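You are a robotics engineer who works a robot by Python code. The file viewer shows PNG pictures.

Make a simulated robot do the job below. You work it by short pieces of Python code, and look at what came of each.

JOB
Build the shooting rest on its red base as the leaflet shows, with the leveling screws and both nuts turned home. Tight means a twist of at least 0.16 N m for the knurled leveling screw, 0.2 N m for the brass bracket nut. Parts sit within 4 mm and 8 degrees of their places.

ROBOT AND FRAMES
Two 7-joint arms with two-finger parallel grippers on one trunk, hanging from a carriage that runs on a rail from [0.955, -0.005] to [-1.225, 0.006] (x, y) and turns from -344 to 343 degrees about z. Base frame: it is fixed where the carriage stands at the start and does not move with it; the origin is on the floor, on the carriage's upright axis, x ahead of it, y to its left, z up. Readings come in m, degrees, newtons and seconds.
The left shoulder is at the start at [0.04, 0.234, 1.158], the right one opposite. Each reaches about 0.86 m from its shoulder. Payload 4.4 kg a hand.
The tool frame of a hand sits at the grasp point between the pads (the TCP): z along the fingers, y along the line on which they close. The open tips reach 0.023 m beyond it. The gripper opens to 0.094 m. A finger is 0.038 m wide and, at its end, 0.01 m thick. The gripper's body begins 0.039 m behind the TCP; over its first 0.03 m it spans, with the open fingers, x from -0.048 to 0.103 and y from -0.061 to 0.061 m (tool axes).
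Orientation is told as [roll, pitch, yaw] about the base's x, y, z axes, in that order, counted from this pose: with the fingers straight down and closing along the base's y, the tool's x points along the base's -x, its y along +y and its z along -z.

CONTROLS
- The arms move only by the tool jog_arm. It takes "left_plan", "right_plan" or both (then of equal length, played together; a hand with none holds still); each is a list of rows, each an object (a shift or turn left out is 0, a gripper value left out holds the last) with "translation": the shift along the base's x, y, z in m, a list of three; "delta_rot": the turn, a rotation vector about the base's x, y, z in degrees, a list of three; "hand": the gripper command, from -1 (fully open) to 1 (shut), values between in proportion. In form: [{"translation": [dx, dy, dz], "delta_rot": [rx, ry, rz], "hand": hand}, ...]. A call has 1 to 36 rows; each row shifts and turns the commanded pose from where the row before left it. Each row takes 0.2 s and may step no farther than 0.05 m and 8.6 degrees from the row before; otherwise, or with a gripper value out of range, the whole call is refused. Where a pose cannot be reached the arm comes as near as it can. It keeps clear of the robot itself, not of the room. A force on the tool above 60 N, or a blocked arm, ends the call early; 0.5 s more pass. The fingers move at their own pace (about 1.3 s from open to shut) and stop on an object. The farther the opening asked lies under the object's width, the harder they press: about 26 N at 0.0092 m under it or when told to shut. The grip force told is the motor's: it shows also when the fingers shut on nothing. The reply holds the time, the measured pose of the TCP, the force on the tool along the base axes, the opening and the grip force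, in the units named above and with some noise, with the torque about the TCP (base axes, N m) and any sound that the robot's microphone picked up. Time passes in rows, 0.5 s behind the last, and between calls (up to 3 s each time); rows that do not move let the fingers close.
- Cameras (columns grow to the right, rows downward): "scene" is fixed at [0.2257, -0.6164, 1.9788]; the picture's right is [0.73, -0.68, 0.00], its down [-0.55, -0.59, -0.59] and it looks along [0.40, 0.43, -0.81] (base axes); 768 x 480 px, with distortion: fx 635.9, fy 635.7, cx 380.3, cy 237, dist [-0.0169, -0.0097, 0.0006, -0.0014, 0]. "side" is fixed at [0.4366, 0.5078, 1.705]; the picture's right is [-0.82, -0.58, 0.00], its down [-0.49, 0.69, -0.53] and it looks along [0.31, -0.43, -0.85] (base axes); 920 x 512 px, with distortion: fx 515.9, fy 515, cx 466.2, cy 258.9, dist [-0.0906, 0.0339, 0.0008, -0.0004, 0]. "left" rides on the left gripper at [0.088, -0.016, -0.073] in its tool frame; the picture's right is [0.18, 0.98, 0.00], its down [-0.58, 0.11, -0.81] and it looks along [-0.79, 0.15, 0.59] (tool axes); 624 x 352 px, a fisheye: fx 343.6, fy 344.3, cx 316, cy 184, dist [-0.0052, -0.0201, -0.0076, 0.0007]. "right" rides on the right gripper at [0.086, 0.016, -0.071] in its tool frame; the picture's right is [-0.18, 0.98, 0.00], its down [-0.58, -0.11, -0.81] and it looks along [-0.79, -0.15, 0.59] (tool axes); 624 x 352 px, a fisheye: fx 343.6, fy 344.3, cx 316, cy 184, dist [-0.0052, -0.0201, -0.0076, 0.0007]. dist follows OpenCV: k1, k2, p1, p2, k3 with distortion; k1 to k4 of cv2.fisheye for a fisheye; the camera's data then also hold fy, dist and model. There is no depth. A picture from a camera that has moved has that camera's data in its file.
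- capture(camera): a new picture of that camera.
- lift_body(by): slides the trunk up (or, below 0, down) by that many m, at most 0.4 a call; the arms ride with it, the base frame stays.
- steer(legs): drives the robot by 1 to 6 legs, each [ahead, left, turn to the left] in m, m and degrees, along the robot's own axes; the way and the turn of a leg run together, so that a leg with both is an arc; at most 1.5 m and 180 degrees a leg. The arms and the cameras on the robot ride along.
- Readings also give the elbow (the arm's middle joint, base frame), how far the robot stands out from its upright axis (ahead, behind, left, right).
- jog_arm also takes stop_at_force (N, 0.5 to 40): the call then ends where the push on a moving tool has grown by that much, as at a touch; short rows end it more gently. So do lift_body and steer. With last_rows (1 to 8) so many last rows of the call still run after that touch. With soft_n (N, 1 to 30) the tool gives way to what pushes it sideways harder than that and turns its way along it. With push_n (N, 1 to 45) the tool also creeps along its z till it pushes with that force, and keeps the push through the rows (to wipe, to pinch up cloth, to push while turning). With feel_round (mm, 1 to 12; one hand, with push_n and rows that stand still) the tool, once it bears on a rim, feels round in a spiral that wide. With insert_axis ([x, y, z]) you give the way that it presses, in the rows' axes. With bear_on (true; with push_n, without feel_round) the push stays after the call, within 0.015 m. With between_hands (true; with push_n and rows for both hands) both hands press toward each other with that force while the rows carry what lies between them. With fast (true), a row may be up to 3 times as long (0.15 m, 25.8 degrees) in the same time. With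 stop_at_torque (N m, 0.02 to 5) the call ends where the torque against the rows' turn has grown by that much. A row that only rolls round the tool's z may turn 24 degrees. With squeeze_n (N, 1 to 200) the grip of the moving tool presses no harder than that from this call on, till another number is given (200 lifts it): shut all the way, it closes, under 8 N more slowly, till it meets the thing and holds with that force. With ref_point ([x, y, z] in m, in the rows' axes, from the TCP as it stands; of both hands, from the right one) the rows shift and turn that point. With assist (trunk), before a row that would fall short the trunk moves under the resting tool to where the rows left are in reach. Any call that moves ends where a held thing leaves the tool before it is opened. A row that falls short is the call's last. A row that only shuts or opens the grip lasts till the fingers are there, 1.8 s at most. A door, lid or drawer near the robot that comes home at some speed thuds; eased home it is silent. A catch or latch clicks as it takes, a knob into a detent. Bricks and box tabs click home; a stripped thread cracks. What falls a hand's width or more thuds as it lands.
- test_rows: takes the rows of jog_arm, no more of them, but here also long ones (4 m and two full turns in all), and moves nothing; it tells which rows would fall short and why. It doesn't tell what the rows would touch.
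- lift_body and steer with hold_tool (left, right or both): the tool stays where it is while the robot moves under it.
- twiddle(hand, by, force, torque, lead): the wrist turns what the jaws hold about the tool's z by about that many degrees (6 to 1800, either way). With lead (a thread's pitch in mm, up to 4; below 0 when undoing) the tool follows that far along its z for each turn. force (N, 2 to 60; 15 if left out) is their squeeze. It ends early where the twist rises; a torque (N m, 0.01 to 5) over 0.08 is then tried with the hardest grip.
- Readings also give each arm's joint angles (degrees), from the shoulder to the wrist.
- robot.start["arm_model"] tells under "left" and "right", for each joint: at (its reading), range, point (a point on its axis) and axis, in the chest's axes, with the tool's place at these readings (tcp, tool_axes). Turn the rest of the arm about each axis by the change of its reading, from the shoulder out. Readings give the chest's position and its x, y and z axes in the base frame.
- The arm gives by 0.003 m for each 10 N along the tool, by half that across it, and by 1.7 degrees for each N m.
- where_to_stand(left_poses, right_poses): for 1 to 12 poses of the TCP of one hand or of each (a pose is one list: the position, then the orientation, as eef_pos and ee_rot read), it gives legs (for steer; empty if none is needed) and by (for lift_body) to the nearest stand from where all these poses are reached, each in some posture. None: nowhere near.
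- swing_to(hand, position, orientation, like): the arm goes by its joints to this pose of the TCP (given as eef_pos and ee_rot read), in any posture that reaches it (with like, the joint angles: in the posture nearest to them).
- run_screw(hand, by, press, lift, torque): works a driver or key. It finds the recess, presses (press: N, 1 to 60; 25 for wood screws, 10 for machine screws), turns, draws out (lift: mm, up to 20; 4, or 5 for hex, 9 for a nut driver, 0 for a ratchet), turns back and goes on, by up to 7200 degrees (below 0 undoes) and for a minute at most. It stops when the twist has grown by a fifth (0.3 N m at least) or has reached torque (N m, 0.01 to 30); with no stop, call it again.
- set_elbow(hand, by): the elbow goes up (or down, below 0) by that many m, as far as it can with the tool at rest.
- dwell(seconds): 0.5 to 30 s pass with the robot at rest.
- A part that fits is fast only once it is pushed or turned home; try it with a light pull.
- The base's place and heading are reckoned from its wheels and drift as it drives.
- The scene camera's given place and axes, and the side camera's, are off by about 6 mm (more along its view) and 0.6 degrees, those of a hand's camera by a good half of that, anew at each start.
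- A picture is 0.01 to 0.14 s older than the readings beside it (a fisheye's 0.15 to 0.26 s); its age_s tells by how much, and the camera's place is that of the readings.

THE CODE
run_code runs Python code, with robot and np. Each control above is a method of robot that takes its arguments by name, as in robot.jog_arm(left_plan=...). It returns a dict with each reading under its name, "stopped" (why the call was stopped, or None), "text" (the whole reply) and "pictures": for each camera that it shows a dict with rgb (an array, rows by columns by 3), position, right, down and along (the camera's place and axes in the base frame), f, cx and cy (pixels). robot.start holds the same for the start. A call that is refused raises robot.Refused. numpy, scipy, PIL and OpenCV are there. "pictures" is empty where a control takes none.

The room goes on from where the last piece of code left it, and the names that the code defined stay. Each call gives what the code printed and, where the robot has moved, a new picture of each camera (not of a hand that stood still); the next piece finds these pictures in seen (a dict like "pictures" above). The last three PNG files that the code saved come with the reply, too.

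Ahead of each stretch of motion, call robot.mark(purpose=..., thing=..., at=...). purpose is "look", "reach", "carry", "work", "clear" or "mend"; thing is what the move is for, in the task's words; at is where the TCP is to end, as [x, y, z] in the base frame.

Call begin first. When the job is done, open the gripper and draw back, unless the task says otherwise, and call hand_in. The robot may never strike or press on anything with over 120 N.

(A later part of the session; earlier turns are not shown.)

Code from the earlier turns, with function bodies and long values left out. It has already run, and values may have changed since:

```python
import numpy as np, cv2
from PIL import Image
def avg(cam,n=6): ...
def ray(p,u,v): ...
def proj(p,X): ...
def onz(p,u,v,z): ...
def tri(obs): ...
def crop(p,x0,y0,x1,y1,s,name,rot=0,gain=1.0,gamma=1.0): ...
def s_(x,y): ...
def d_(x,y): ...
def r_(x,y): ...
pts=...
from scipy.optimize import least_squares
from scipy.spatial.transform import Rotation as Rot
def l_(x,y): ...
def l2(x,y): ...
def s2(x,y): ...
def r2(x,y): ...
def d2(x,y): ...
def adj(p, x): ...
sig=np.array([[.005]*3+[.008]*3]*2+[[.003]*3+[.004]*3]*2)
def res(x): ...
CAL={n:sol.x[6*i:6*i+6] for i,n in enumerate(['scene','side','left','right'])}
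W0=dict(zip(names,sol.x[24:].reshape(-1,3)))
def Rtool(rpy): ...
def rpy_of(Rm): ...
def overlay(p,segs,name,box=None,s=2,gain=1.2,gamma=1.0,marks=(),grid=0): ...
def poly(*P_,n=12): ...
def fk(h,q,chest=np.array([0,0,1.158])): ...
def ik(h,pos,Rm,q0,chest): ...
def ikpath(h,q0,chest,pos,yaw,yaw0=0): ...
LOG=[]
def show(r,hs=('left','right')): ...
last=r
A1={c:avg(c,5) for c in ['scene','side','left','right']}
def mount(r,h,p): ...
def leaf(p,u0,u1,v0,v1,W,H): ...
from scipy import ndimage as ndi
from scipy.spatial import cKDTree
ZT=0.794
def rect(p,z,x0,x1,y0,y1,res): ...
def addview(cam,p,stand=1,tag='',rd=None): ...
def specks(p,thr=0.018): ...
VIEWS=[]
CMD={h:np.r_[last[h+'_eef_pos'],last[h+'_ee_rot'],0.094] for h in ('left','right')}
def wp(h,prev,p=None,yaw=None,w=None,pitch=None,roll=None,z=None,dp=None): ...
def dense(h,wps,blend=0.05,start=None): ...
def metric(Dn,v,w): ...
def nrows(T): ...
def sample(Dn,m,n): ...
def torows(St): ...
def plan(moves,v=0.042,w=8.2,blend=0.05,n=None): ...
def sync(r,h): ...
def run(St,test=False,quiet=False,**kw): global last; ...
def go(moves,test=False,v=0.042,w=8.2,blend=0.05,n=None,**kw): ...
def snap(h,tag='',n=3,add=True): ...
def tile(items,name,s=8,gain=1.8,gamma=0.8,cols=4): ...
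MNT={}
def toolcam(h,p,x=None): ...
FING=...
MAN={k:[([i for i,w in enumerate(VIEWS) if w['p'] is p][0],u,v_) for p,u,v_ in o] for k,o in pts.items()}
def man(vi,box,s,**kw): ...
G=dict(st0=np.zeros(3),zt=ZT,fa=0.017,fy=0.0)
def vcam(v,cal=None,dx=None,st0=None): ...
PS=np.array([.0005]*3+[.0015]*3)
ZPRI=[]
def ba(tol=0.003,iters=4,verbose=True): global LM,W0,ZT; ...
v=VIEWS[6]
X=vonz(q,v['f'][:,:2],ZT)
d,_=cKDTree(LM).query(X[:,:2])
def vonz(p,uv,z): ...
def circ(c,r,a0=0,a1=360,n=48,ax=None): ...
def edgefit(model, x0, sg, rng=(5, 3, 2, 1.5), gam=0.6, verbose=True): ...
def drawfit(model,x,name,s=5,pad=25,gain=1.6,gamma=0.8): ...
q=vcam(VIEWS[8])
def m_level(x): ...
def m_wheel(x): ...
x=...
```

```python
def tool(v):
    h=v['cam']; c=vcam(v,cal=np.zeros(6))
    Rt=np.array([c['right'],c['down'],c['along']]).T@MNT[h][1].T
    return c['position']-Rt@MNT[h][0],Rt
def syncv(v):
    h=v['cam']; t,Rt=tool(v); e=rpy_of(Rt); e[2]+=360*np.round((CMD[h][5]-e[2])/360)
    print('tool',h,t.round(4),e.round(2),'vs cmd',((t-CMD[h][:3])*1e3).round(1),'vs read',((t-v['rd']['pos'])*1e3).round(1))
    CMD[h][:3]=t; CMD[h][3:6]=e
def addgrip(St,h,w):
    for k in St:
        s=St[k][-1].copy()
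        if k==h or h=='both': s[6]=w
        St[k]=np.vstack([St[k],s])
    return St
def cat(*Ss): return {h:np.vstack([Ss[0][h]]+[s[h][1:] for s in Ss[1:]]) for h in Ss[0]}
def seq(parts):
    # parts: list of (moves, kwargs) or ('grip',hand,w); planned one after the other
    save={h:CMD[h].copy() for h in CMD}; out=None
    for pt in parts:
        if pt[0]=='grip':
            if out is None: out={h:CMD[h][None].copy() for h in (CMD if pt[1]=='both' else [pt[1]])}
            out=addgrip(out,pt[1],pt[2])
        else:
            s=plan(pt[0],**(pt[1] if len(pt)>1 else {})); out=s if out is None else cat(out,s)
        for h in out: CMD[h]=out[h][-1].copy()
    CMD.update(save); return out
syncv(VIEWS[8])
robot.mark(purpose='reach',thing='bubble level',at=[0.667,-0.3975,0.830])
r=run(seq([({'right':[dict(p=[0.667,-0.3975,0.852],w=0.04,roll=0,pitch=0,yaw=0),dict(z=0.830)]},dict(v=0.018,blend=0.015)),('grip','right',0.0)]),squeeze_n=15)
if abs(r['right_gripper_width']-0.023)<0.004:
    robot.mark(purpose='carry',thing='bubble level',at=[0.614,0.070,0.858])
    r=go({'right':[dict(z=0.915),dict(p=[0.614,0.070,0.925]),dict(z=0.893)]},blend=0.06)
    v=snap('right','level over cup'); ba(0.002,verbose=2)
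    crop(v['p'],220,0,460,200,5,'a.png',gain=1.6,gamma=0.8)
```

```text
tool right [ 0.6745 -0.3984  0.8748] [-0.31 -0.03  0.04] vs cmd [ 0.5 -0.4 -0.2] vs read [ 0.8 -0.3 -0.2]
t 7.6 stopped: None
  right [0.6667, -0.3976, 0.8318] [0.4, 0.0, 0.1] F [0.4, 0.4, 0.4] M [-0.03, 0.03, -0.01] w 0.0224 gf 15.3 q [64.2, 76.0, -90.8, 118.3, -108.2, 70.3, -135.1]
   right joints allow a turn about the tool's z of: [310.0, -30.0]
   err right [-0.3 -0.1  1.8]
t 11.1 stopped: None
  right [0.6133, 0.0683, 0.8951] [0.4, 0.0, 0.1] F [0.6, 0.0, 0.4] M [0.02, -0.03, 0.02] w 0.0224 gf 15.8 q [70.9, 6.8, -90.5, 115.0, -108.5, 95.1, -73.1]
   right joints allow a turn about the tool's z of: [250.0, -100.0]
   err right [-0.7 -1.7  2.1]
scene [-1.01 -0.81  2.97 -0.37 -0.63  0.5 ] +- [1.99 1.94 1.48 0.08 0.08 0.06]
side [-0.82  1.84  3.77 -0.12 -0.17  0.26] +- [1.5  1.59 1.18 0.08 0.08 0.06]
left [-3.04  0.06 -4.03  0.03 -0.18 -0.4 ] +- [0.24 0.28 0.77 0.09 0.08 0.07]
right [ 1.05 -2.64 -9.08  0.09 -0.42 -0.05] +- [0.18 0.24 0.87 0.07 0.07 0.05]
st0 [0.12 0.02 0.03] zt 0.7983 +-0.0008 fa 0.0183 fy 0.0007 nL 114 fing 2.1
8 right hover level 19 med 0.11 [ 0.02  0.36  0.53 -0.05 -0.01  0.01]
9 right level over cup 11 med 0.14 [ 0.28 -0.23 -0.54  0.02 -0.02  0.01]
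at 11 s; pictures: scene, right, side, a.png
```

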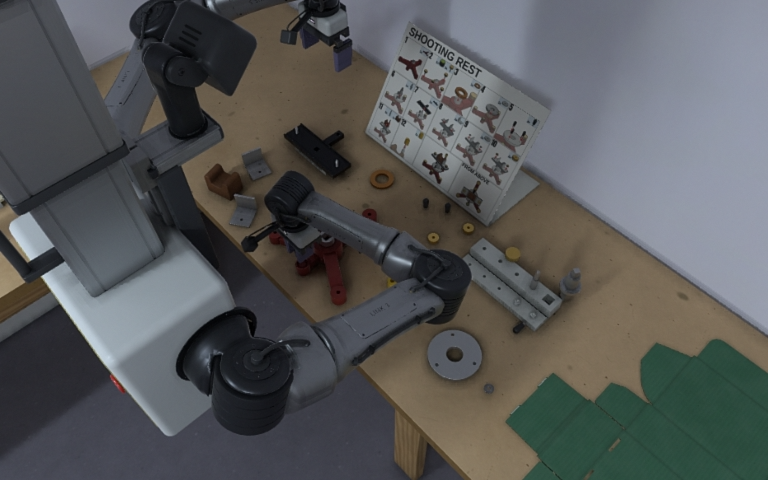

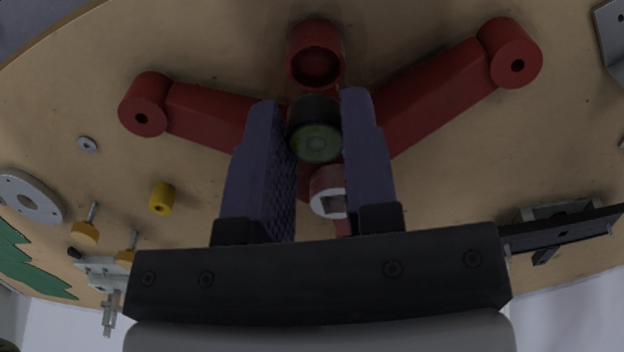

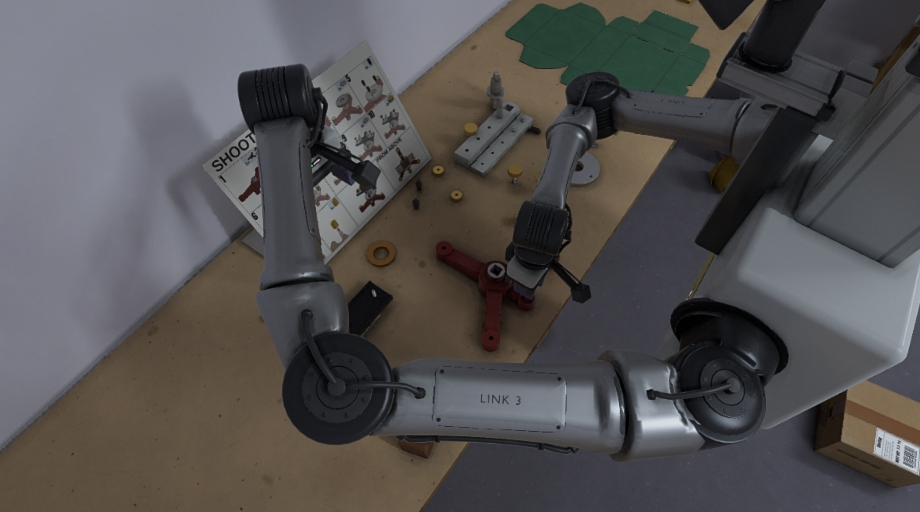

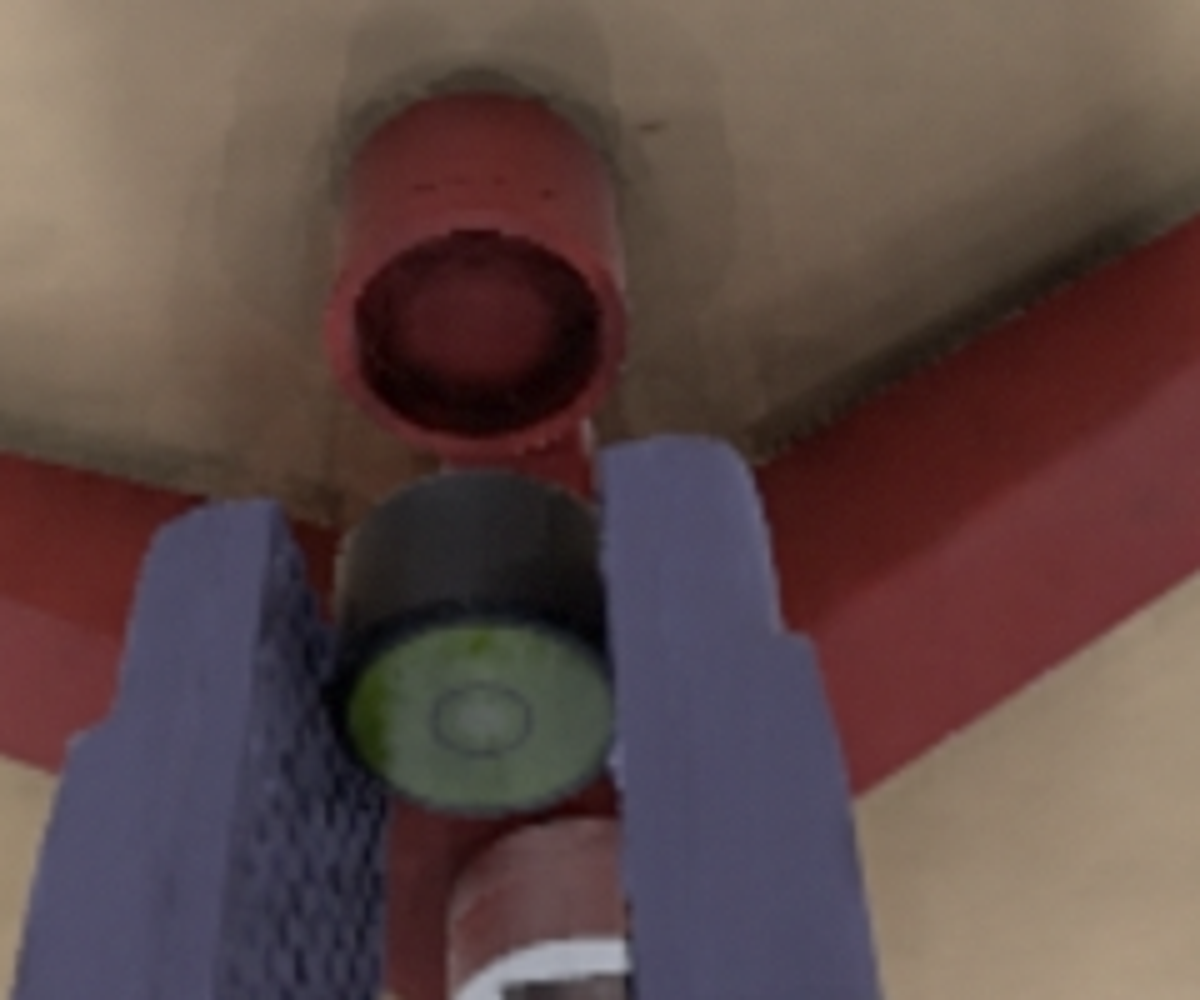

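```python
v=VIEWS[9]; q=vcam(v); t,Rt=tool(v)
qs,qd,qr=vcam(VIEWS[4]),vcam(VIEWS[5]),vcam(VIEWS[3])
def m_base(x):
    cx,cy,th,Rl,zl,rb,rh,Rc,zc,ri=x; out=[]
    def P_(R_,a,z): return np.array([cx+R_*np.cos(th+np.radians(a)),cy+R_*np.sin(th+np.radians(a)),z])
    for a in (120,240): out+=[(q,circ(P_(Rl,a,zl),rh,n=24)),(q,circ(P_(Rl,a,zl),rb,-30 if a==120 else -150,150 if a==120 else 30,n=24))]
    out.append((q,circ(P_(Rc,180,zc),ri)))
    for qq in (qs,qd,qr):
        for a in (0,120,240): out.append((qq,circ(P_(Rl,a,zl),rh,n=10)))
        out.append((qq,circ(P_(Rc,180,zc),ri,n=16)))
    return out
XB=edgefit(m_base,[0.6825,0.0703,0,0.125,0.828,0.017,0.004,0.07,0.827,0.0125],[.003,.003,.02,.003,.003,.002,.001,.003,.003,.001],rng=(3,2,1.5,1.2)); drawfit(lambda x:m_base(x)[:5],XB,'a.png',s=2.8)
def m_cup(x): return [(q,circ([x[0],x[1],x[2]],x[3]))]
XC=edgefit(m_cup,[XB[0]-XB[7],XB[1],XB[8],XB[9]],[.003,.003,1e-5,.001])
qt=toolcam('right',v['p'])
def m_held(x): return [(qt,circ([x[0],x[1],x[2]],0.012,-60,60)),(qt,circ([x[0],x[1],x[2]-x[3]],x[4],40,320))]
XH=edgefit(m_held,[0,0,0.0335,0.016,0.0105],[.002,.001,.002,.001,.001]); drawfit(m_held,XH,'b.png',s=6)
print('level bottom',t+Rt@XH[:3]); syncv(v)
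```

```text
fit [ 0.6839  0.0689 -0.0031  0.1246  0.8288  0.0166  0.004   0.072   0.8291  0.0123] +- [0.14 0.04 0.39 0.1  0.13 0.06 0.04 0.19 0.2  0.04] medres 0.18 n 282
fit [0.6119 0.0691 0.8291 0.0123] +- [0.05 0.05 0.01 0.04] medres 0.16 n 48
fit [0.0015 0.0004 0.033  0.0192 0.0102] +- [1.48 0.29 1.97 0.57 0.17] medres 0.38 n 73
level bottom [0.61131091 0.06992234 0.8621146 ]
tool right [0.6128 0.0693 0.8951] [ 0.33 -0.07  0.1 ] vs cmd [-1.2 -0.7  2.1] vs read [-0.5  1.   0. ]
at 11 s; pictures: a.png, b.png
```

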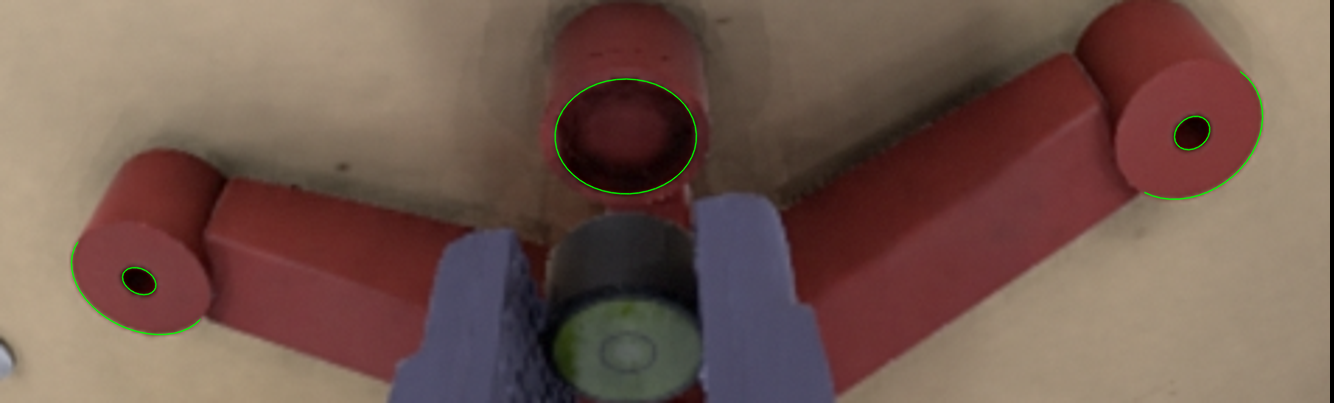

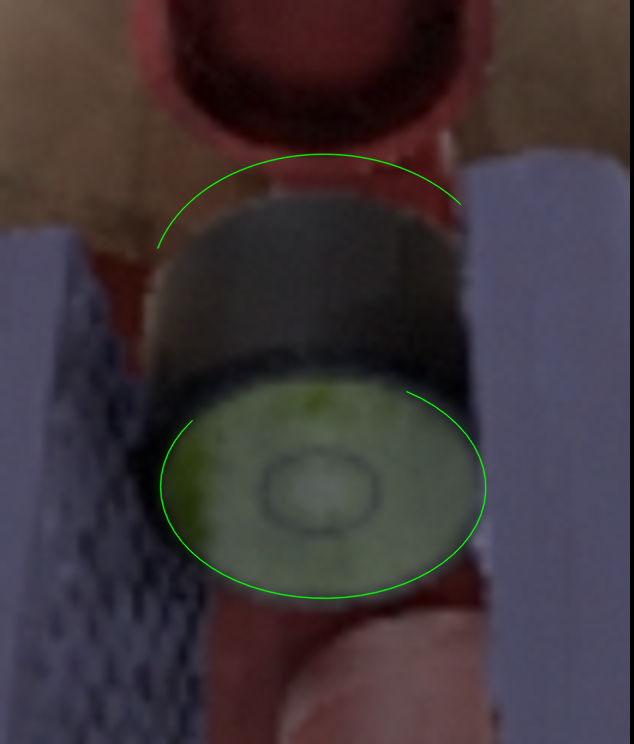

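```python
q8=vcam(VIEWS[8])
def m_l8(x): return [(q8,circ([x[0],x[1],ZT],x[3],110,250)),(q8,circ([x[0],x[1],x[2]],x[4])),(q8,circ([x[0],x[1],x[2]-0.0005],x[3],50,100)),(q8,circ([x[0],x[1],x[2]-0.0005],x[3],-100,-50))]
X8=edgefit(m_l8,[0.6667,-0.3975,0.8135,0.012,0.0104],[.003,.003,.003,.002,.001],rng=(2,1.5,1.2)); drawfit(m_l8,X8,'a.png',s=7)
hl=X8[2]-ZT
def m_held(x): return [(qt,circ([x[0],x[1],x[2]],X8[3],-70,45)),(qt,circ([x[0],x[1],x[2]-hl],X8[4],-60,60)),(qt,circ([x[0],x[1],x[2]-hl+0.0005],X8[3],140,200))]
XH=edgefit(m_held,[-0.001,0,0.031],[.004,.001,.004],rng=(3,2,1.5,1.2)); drawfit(m_held,XH,'b.png',s=6)
print(XH, t+Rt@XH)
```

```text
fit [ 0.6667 -0.3974  0.8141  0.0119  0.0103] +- [0.06 0.02 0.13 0.03 0.03] medres 0.15 n 192
fit [ 0.     -0.0002  0.0308] +- [0.19 0.07 0.19] medres 0.28 n 143
[ 0.00003346 -0.00017694  0.03079677] [0.6127998  0.06934171 0.86434857]
at 11 s; pictures: a.png, b.png
```

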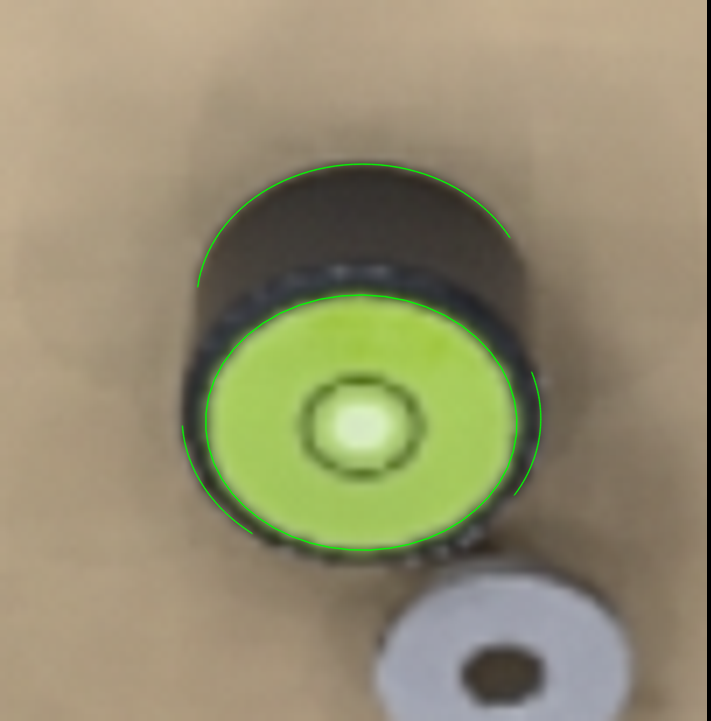

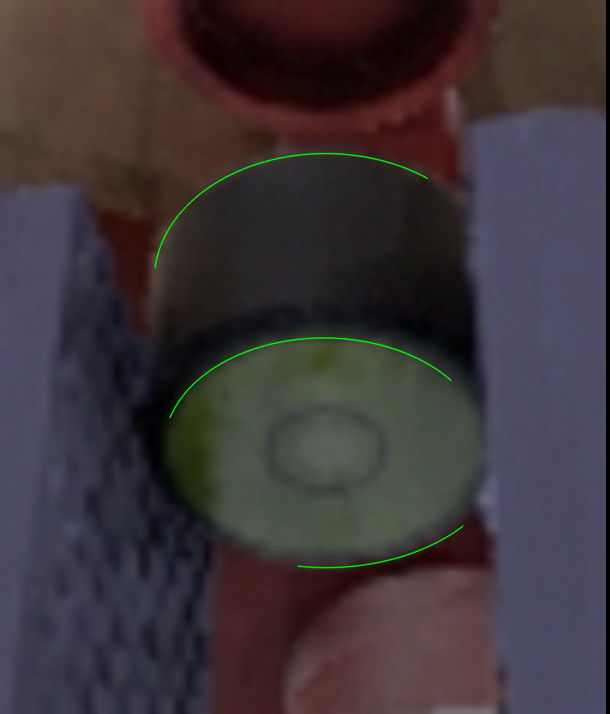

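```python
def lower(h,xy,z_near,z_end,step=0.001,force=3,fast=0.005,rot=None,**kw):
    s=CMD[h].copy(); e=s.copy(); e[:2]=xy; e[2]=z_near
    if rot is not None: e[3:6]=rot
    n=max(2,int(np.ceil((s[2]-z_near)/fast)))
    St=[s]
    for i in range(1,n+1):
        a=min(1,i/max(1,n-1.5)); k=s+(e-s)*(a*(2-a)); k[2]=s[2]+(z_near-s[2])*i/n; St.append(k)
    m=int(np.ceil((z_near-z_end)/step-1e-6))
    for i in range(1,m+1):
        k=e.copy(); k[2]=z_near+(z_end-z_near)*i/m; St.append(k)
    return run({h:np.array(St)},stop_at_force=force,**kw)
r=lower('right',[0.6120,0.0691],0.8291+0.031+0.003,0.8291+0.031-0.011,rot=[0,0,0])
v=snap('right','level in cup',add=False); crop(v['p'],240,40,420,200,6,'a.png',gain=1.6,gamma=0.8)
```

```text
t 13.8 stopped: stopped in row 11 (right hand): the force on the tool changed by as much as was asked; the commanded pose now lies on the row's line, as far along as the tool got
  right [0.6114, 0.0697, 0.8601] [-0.1, 0.3, 0.1] F [0.2, -0.2, -0.1] M [-0.01, 0.01, 0.03] w 0.0224 gf 15.4 q [68.4, 6.7, -93.7, 112.6, -111.9, 92.6, -74.4]
   right joints allow a turn about the tool's z of: [260.0, -100.0] | stopped in row 11 (right hand): the force on the tool changed by as much as was asked; the commanded pose now lies on the row's line, as far along as the tool got
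   err right [-0.6  0.6 11. ]
   synced right
at 14 s; pictures: scene, right, side, a.png
```

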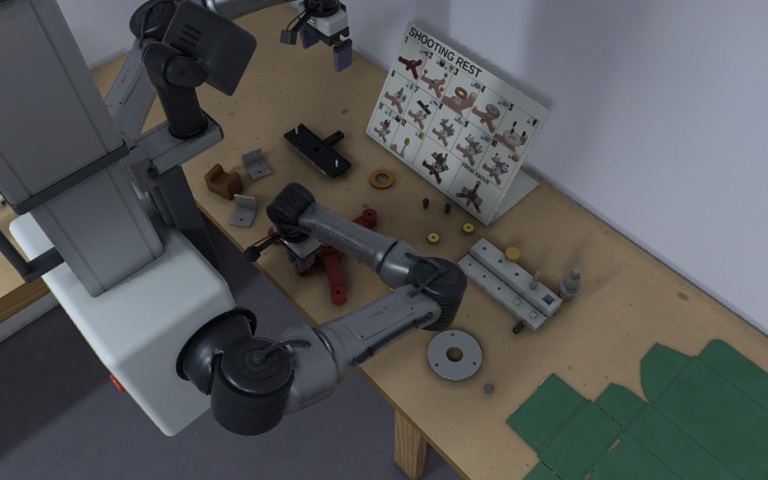

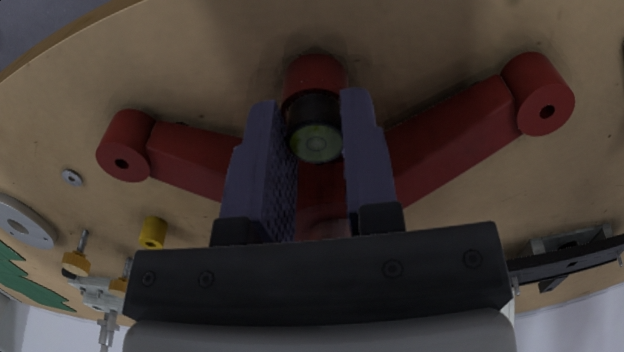

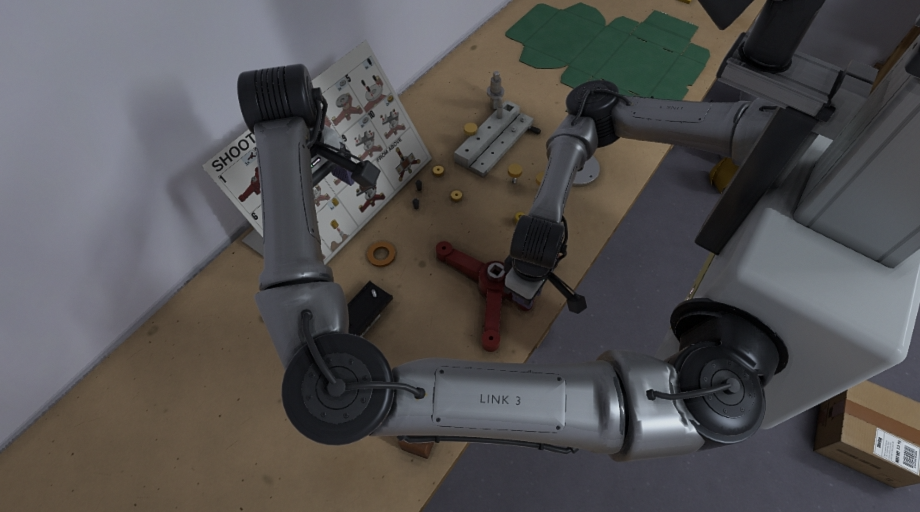

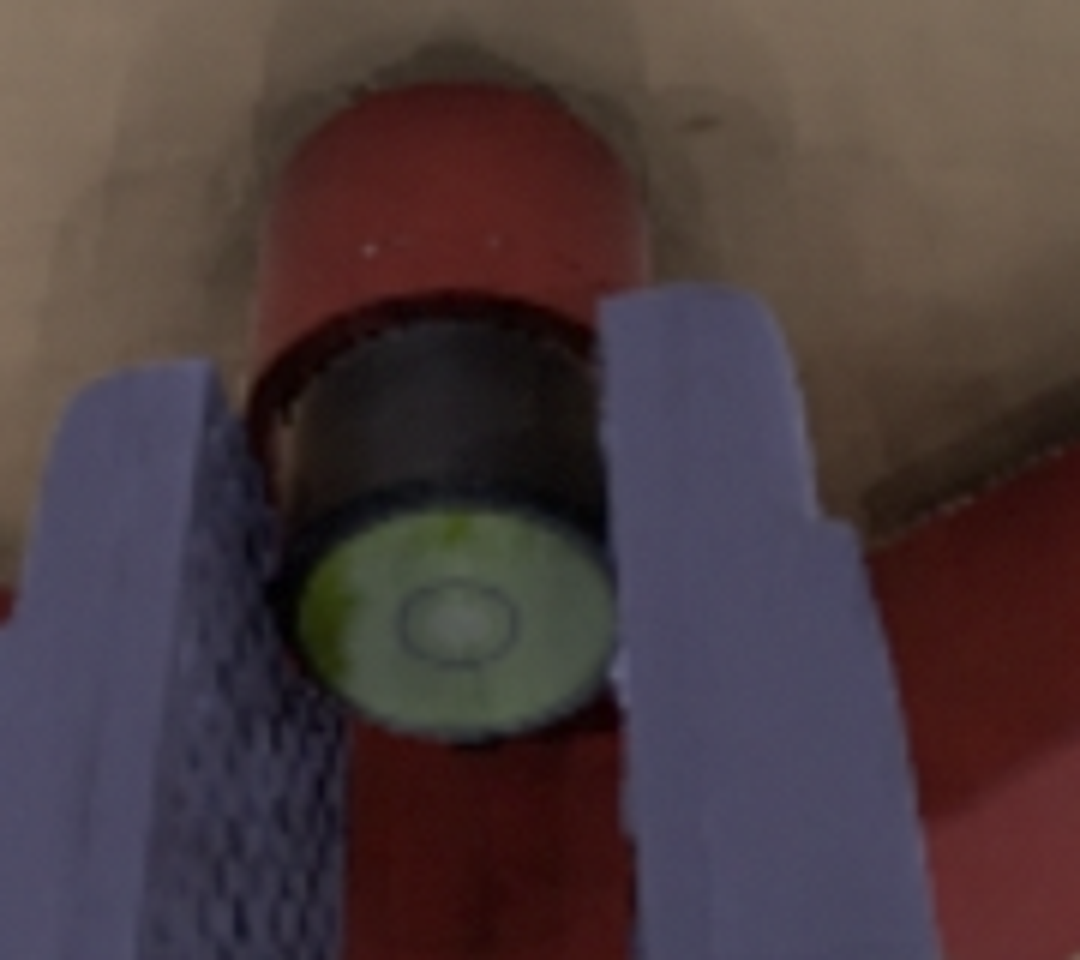

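```python
def basefit(v,legs=(120,240),cup=None,rng=(4,3,2,1.5,1.2),name=None):
    # shift of the base as seen in this view
    q=vcam(v); cx,cy,th,Rl,zl,rb,rh,Rc,zc,ri=XB
    def m(x):
        out=[]
        def P_(R_,a,z): return np.array([cx+R_*np.cos(th+x[3]+np.radians(a)),cy+R_*np.sin(th+x[3]+np.radians(a)),z])+x[:3]
        for a in legs: out+=[(q,circ(P_(Rl,a,zl),rh,n=24)),(q,circ(P_(Rl,a,zl),rb,a-150,a+30,n=24) if a==120 else circ(P_(Rl,a,zl),rb,-150,30,n=24))]
        if cup: out.append((q,circ(P_(Rc,180,zc),cup,125,235)))
        return out
    x=edgefit(m,[0,0,0,0],[.002,.002,.001,.003],rng=rng)
    if name: drawfit(m,x,name,s=2.5)
    return x
sh=basefit(v,name='a.png')
q=vcam(v); t,Rt=tool(v); qt=toolcam('right',v['p'])
XH=edgefit(m_held,XH,[.002,.001,.001],rng=(3,2,1.5,1.2))
cupc=np.array([0.6119,0.0691,0.8291])+sh[:3]
print('cup',cupc,'level',t+Rt@XH); syncv(v)
overlay(q,[circ(cupc,0.0123),circ(cupc,0.015),circ(t+Rt@XH,0.0119)],'b.png',box=(265,70,365,150),s=9,gain=2.5,gamma=0.7)
```

```text
fit [-0.0021  0.0011 -0.0003  0.0021] +- [0.05 0.05 0.04 0.42] medres 0.10 n 96
fit [ 0.0013 -0.0001  0.0297] +- [0.16 0.06 0.16] medres 0.30 n 143
cup [0.60978646 0.07018021 0.82881266] level [0.60930459 0.07043823 0.82924205]
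tool right [0.6107 0.0706 0.859 ] [-0.07  0.22  0.18] vs cmd [-0.7  0.9 -1.1] vs read [-0.7  0.9 -1.1]
at 14 s; pictures: a.png, b.png
```

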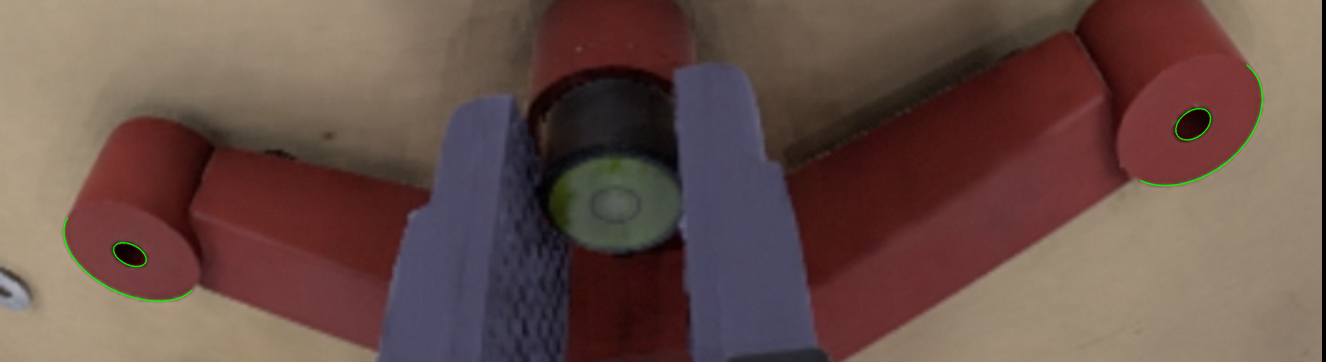

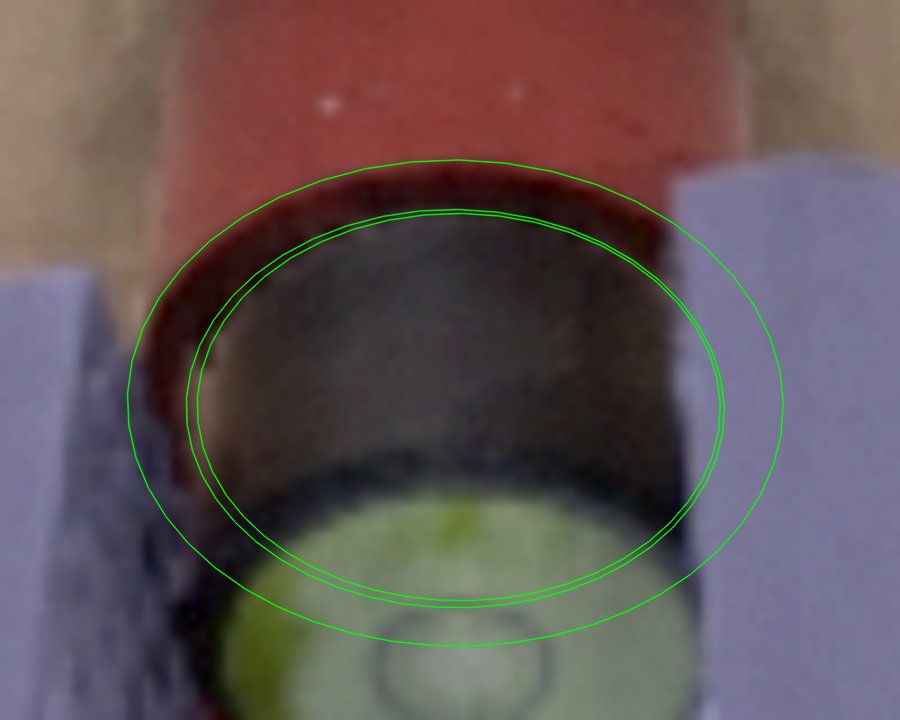

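```python
def still(h,n=2,**kw):
    global last
    r=robot.jog_arm(**{h+'_plan':[dict(translation=[0,0,0]) for _ in range(n)]},**kw); LOG.append(r); last=r
    show(r,[h]); sync(r,h); return r
robot.mark(purpose='work',thing='bubble level',at=[0.612,0.069,0.852])
r=still('right',3,push_n=10,feel_round=2,squeeze_n=200)
v=snap('right','level in cup',add=False); crop(v['p'],240,40,420,200,5,'a.png',gain=2,gamma=0.8)
sh=basefit(v); print(tool(v)[0]-sh[:3])
```

```text
t 31.4 stopped: stopped in row 3 (right hand): it sank and bears again, or is held from two sides; the commanded pose is now the measured one
  right [0.6134, 0.0691, 0.8555] [0.9, 0.7, 2.7] F [-1.6, 2.5, 1.8] M [0.05, 0.07, 0.02] w 0.0222 gf 24.7 q [69.0, 7.4, -94.9, 112.5, -111.5, 90.1, -77.3]
   right joints allow a turn about the tool's z of: [260.0, -100.0] | the right tool went since the first touch: [0.001, -0.0011, 0.0001] | stopped in row 3 (right hand): it sank and bears again, or is held from two sides; the commanded pose is now the measured one
fit [-0.001   0.0018 -0.0002 -0.0021] +- [0.06 0.05 0.04 0.46] medres 0.17 n 96
[0.6138735  0.06820929 0.85426853]
at 31 s; pictures: scene, right, side, a.png
```

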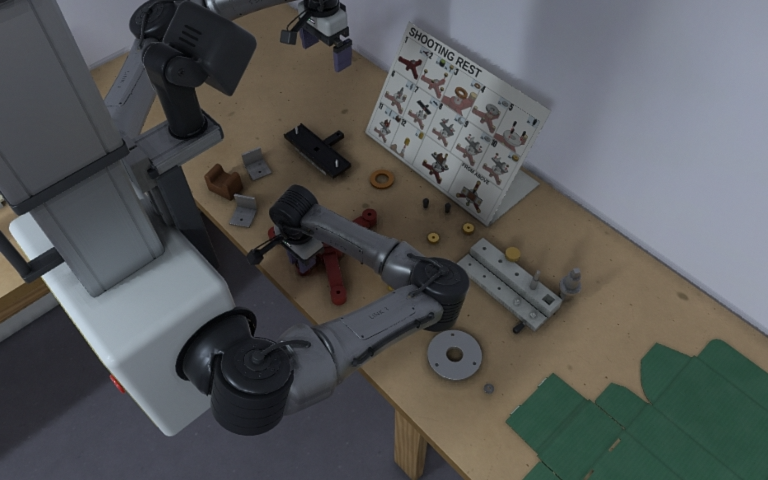

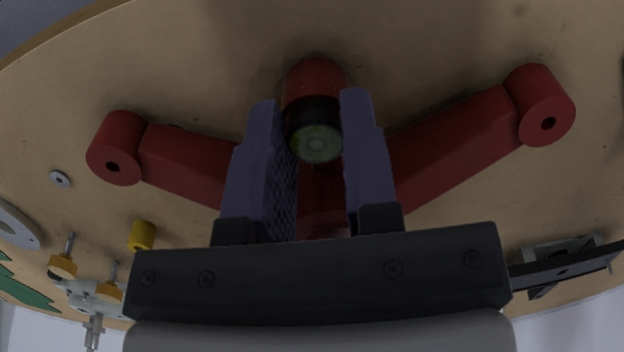

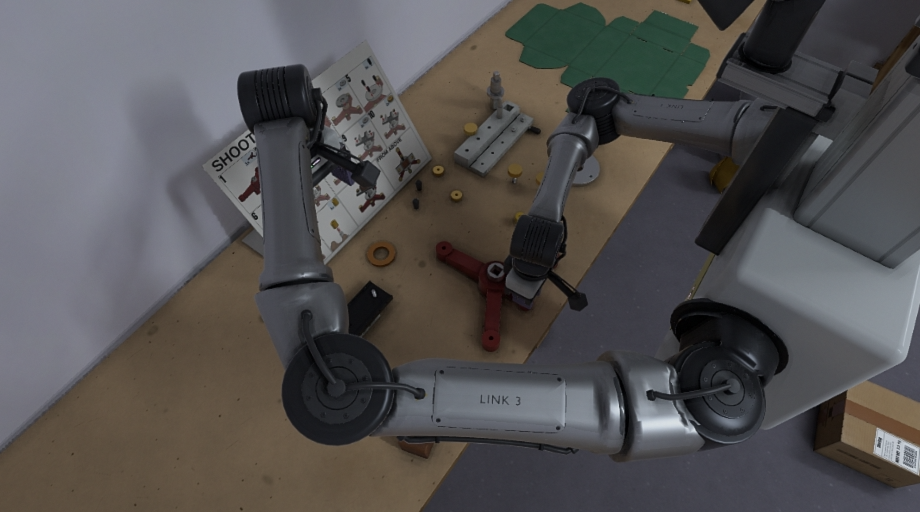

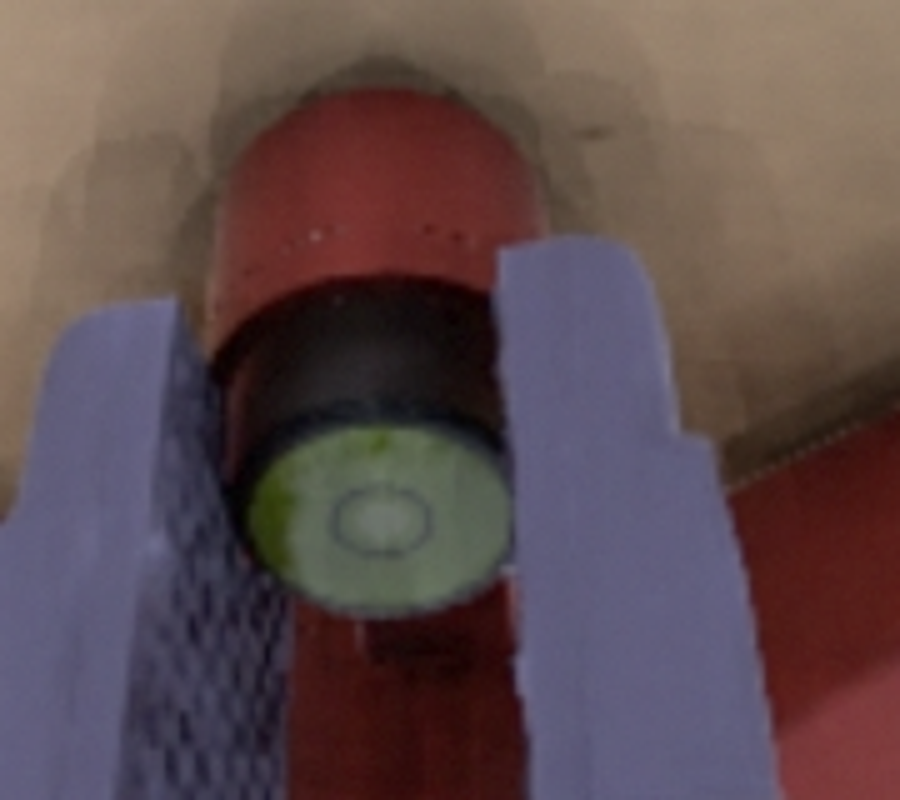

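```python
for k in ('screwA','screwB','screwC','ring','cap','nut1','nut2','washer2'): print(k,W0[k].round(4))
robot.mark(purpose='clear',thing='bubble level',at=[0.613,0.069,0.89])
r=run(seq([('grip','right',0.05),({'right':[dict(z=0.895,roll=0,pitch=0,yaw=0)]},dict(v=0.03))]),quiet=True)
a=W0['screwA']
robot.mark(purpose='reach',thing='knurled leveling screw',at=[a[0],a[1],0.856])
r=go({'right':[dict(p=[0.64,0.0,0.925]),dict(p=[a[0],a[1]+0.01,0.92]),dict(p=[a[0],a[1],0.892])]},blend=0.06)
v=snap('right','hover screwA'); PS=np.array([.0008]*3+[.0018]*3); ba(0.003,verbose=False); ba(0.002,verbose=3)
crop(v['p'],220,0,460,200,5,'a.png',gain=1.6,gamma=0.8)
```

```text
screwA [ 0.7345 -0.1964  0.8431]
screwB [ 0.798  -0.1821  0.8426]
screwC [ 0.9538 -0.2328  0.8413]
ring [0.9179 0.1427 0.8045]
cap [ 0.7264 -0.0935  0.8202]
nut1 [ 0.8778 -0.0698  0.8103]
nut2 [ 0.9555 -0.1059  0.8098]
washer2 [ 0.6529 -0.1346  0.8003]
t 35.6 stopped: None
  right [0.7363, -0.1991, 0.8919] [-0.4, 0.1, -0.1] F [-0.1, -0.1, 0.2] M [0.0, -0.02, -0.04] w 0.0504 gf 0.1 q [74.0, 46.9, -88.0, 115.9, -104.1, 86.5, -110.9]
   right joints allow a turn about the tool's z of: [290.0, -60.0]
   err right [ 1.8 -2.7 -0.1]
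scene [ 0.06 -0.47  3.63 -0.36 -0.67  0.53] +- [1.98 1.87 1.73 0.07 0.08 0.06]
side [-1.94  1.66  3.92 -0.14 -0.12  0.26] +- [1.55 1.53 1.37 0.08 0.08 0.07]
left [-3.05  0.1  -3.95  0.05 -0.17 -0.39] +- [0.26 0.29 0.77 0.1  0.09 0.07]
right [ 0.9  -2.65 -8.96  0.09 -0.36 -0.05] +- [0.19 0.24 0.89 0.06 0.07 0.06]
st0 [0.28 0.52 0.01] zt 0.7982 +-0.0009 fa 0.0183 fy 0.0006 nL 118 fing 2.1
8 right hover level 19 med 0.10 [ 0.3   0.36  0.58 -0.01 -0.03  0.02]
9 right level over cup 20 med 0.16 [ 0.39 -0.77 -1.05 -0.02 -0.01 -0.03]
10 right hover screwA 25 med 0.11 [-0.7   0.72  0.23 -0.03  0.05 -0.03]
at 36 s; pictures: scene, right, side, a.png
```

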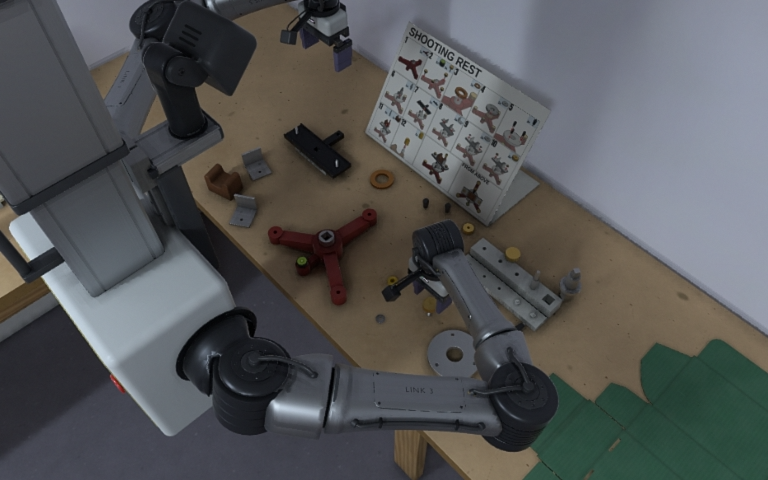

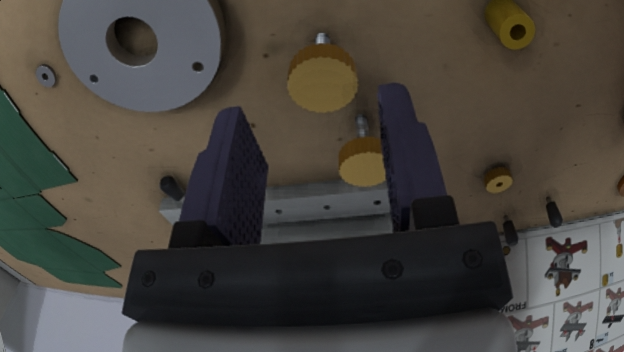

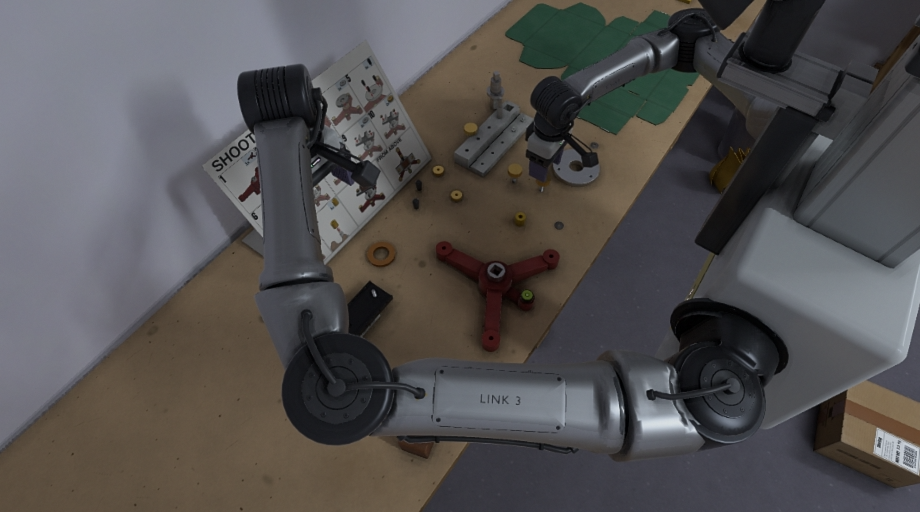

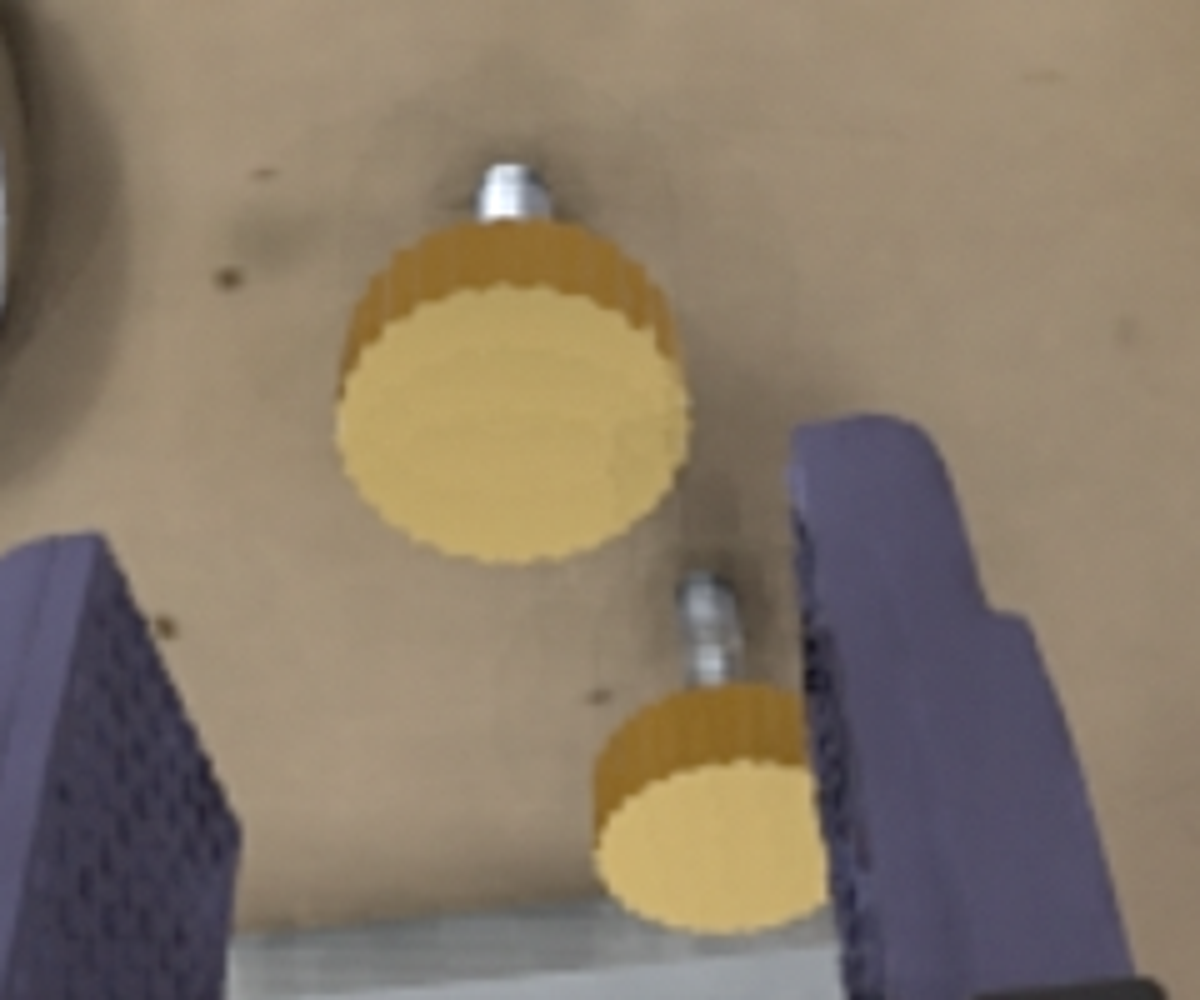

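```python
def vline(c,r,p,z0,z1,n=10):
    # the two silhouette lines of an upright cylinder
    d=np.array(c[:2])-p['position'][:2]; L_=np.linalg.norm(d); a=np.arctan2(d[1],d[0]); b=np.arccos(-r/L_); out=[]
    for s in (1,-1):
        e=np.array(c[:2])+r*np.array([np.cos(a+s*b),np.sin(a+s*b)])
        out.append((p,np.linspace([*e,z0],[*e,z1],n)))
    return out
def facing(c,p):
    d=p['position'][:2]-np.array(c[:2]); return np.degrees(np.arctan2(d[1],d[0]))
v=VIEWS[10]; q=vcam(v); q8=vcam(VIEWS[8]); q3=vcam(VIEWS[3]); q2=vcam(VIEWS[2])
def m_sc(x):
    o=[]
    for c,qs_ in ((x[0:2],(q,q3,q2)),(x[2:4],(q,q8,q3,q2))):
        for qq in qs_:
            f_=facing(c,qq)
            o+=[(qq,circ([*c,x[4]],x[5],n=60 if qq is q else 30)),(qq,circ([*c,x[4]-x[6]],x[5],f_-70,f_+70,n=24))]
        o+=vline(c,x[7],q8,ZT+0.004,ZT+0.02)
    return o
XS=edgefit(m_sc,[0.7345,-0.1964,0.798,-0.182,0.843,0.0155,0.012,0.004],[.003]*5+[.002,.003,.001],rng=(4,3,2,1.5)); drawfit(m_sc,XS,'a.png',s=3.5,pad=15)
syncv(v)
```

```text
fit [ 0.7345 -0.1964  0.7983 -0.182   0.8431  0.0157  0.0117  0.0028] +- [0.07 0.05 0.11 0.06 0.08 0.03 0.09 0.13] medres 0.20 n 472
tool right [ 0.7357 -0.1989  0.8923] [-0.44 -0.06 -0.14] vs cmd [ 1.2 -2.5  0.3] vs read [-0.6  0.2  0.4]
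at 36 s; pictures: a.png
```

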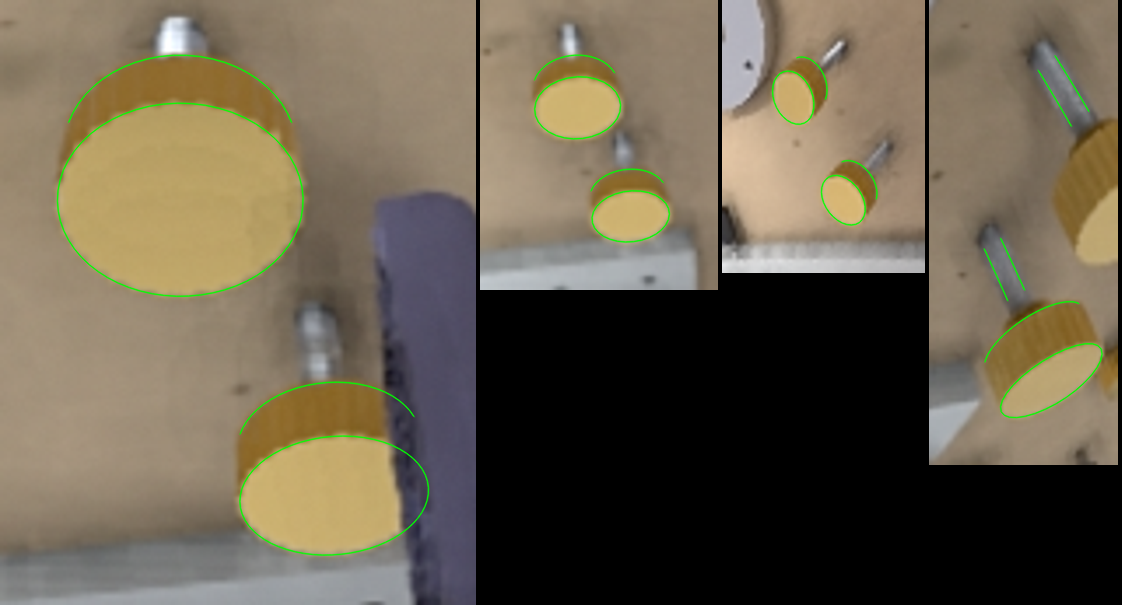

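```python
def legp(a): return np.array([XB[0]+XB[3]*np.cos(XB[2]+np.radians(a)),XB[1]+XB[3]*np.sin(XB[2]+np.radians(a)),XB[4]])
def grasp(h,p,w_open,w_exp,yaw=0,thing='',squeeze=200,v=0.014,pre=0.02,pitch=0,**kw):
    robot.mark(purpose='reach',thing=thing,at=[float(c) for c in p])
    r=run(seq([({h:[dict(p=[p[0],p[1],p[2]+pre],w=w_open,roll=0,pitch=pitch,yaw=yaw),dict(z=p[2])]},dict(v=v,blend=0.008)),('grip',h,0.0)]),squeeze_n=squeeze,**kw)
    ok=abs(r[h+'_gripper_width']-w_exp)<0.0035 and not r['stopped']
    print('grasp ok',ok); return ok
lp=legp(240); print(lp)
if grasp('right',[0.7345,-0.1964,0.856],0.044,0.030,thing='knurled leveling screw'):
    robot.mark(purpose='carry',thing='knurled leveling screw',at=[lp[0],lp[1],0.87])
    r=go({'right':[dict(z=0.925),dict(p=[lp[0],lp[1],0.935]),dict(z=0.896)]},blend=0.035,v=0.035)
    v=snap('right','screw over legR'); ba(0.003,verbose=False); ba(0.002,verbose=2)
    crop(v['p'],220,0,460,200,5,'a.png',gain=1.8,gamma=0.8)
```

```text
[ 0.6212746  -0.03887554  0.82875169]
t 37.8 stopped: None
  right [0.7343, -0.1959, 0.8551] [0.2, 0.0, -0.1] F [-0.1, 0.5, 0.5] M [-0.01, 0.02, 0.06] w 0.0311 gf 26.3 q [70.5, 46.0, -89.6, 114.2, -108.1, 83.0, -111.1]
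   right joints allow a turn about the tool's z of: [300.0, -60.0]
   err right [-0.2  0.5 -0.9]
grasp ok True
t 40.2 stopped: None
  right [0.6194, -0.0378, 0.8936] [0.1, 0.0, -0.1] F [-0.2, -0.5, -0.3] M [-0.01, -0.01, 0.0] w 0.0311 gf 26.2 q [72.1, 24.0, -91.4, 127.2, -108.4, 92.8, -77.4]
   right joints allow a turn about the tool's z of: [260.0, -100.0]
   err right [-1.9  1.1 -2.4]
scene [-0.56 -0.68  3.4  -0.36 -0.64  0.54] +- [1.96 1.85 1.7  0.07 0.08 0.06]
side [-2.07  1.66  3.9  -0.14 -0.13  0.27] +- [1.54 1.49 1.35 0.08 0.08 0.06]
left [-3.05  0.06 -3.96  0.04 -0.17 -0.39] +- [0.26 0.29 0.77 0.1  0.09 0.07]
right [ 0.98 -2.71 -9.03  0.06 -0.39 -0.08] +- [0.18 0.23 0.89 0.06 0.07 0.05]
st0 [ 0.41  0.76 -0.  ] zt 0.7980 +-0.0008 fa 0.0183 fy 0.0007 nL 120 fing 2.2
10 right hover screwA 25 med 0.12 [-0.68  0.66  0.45 -0.02  0.05  0.  ]
11 right screw over legR 7 med 0.15 [-0.18  0.32 -1.05 -0.07 -0.04 -0.17]
at 40 s; pictures: scene, right, side, a.png
```

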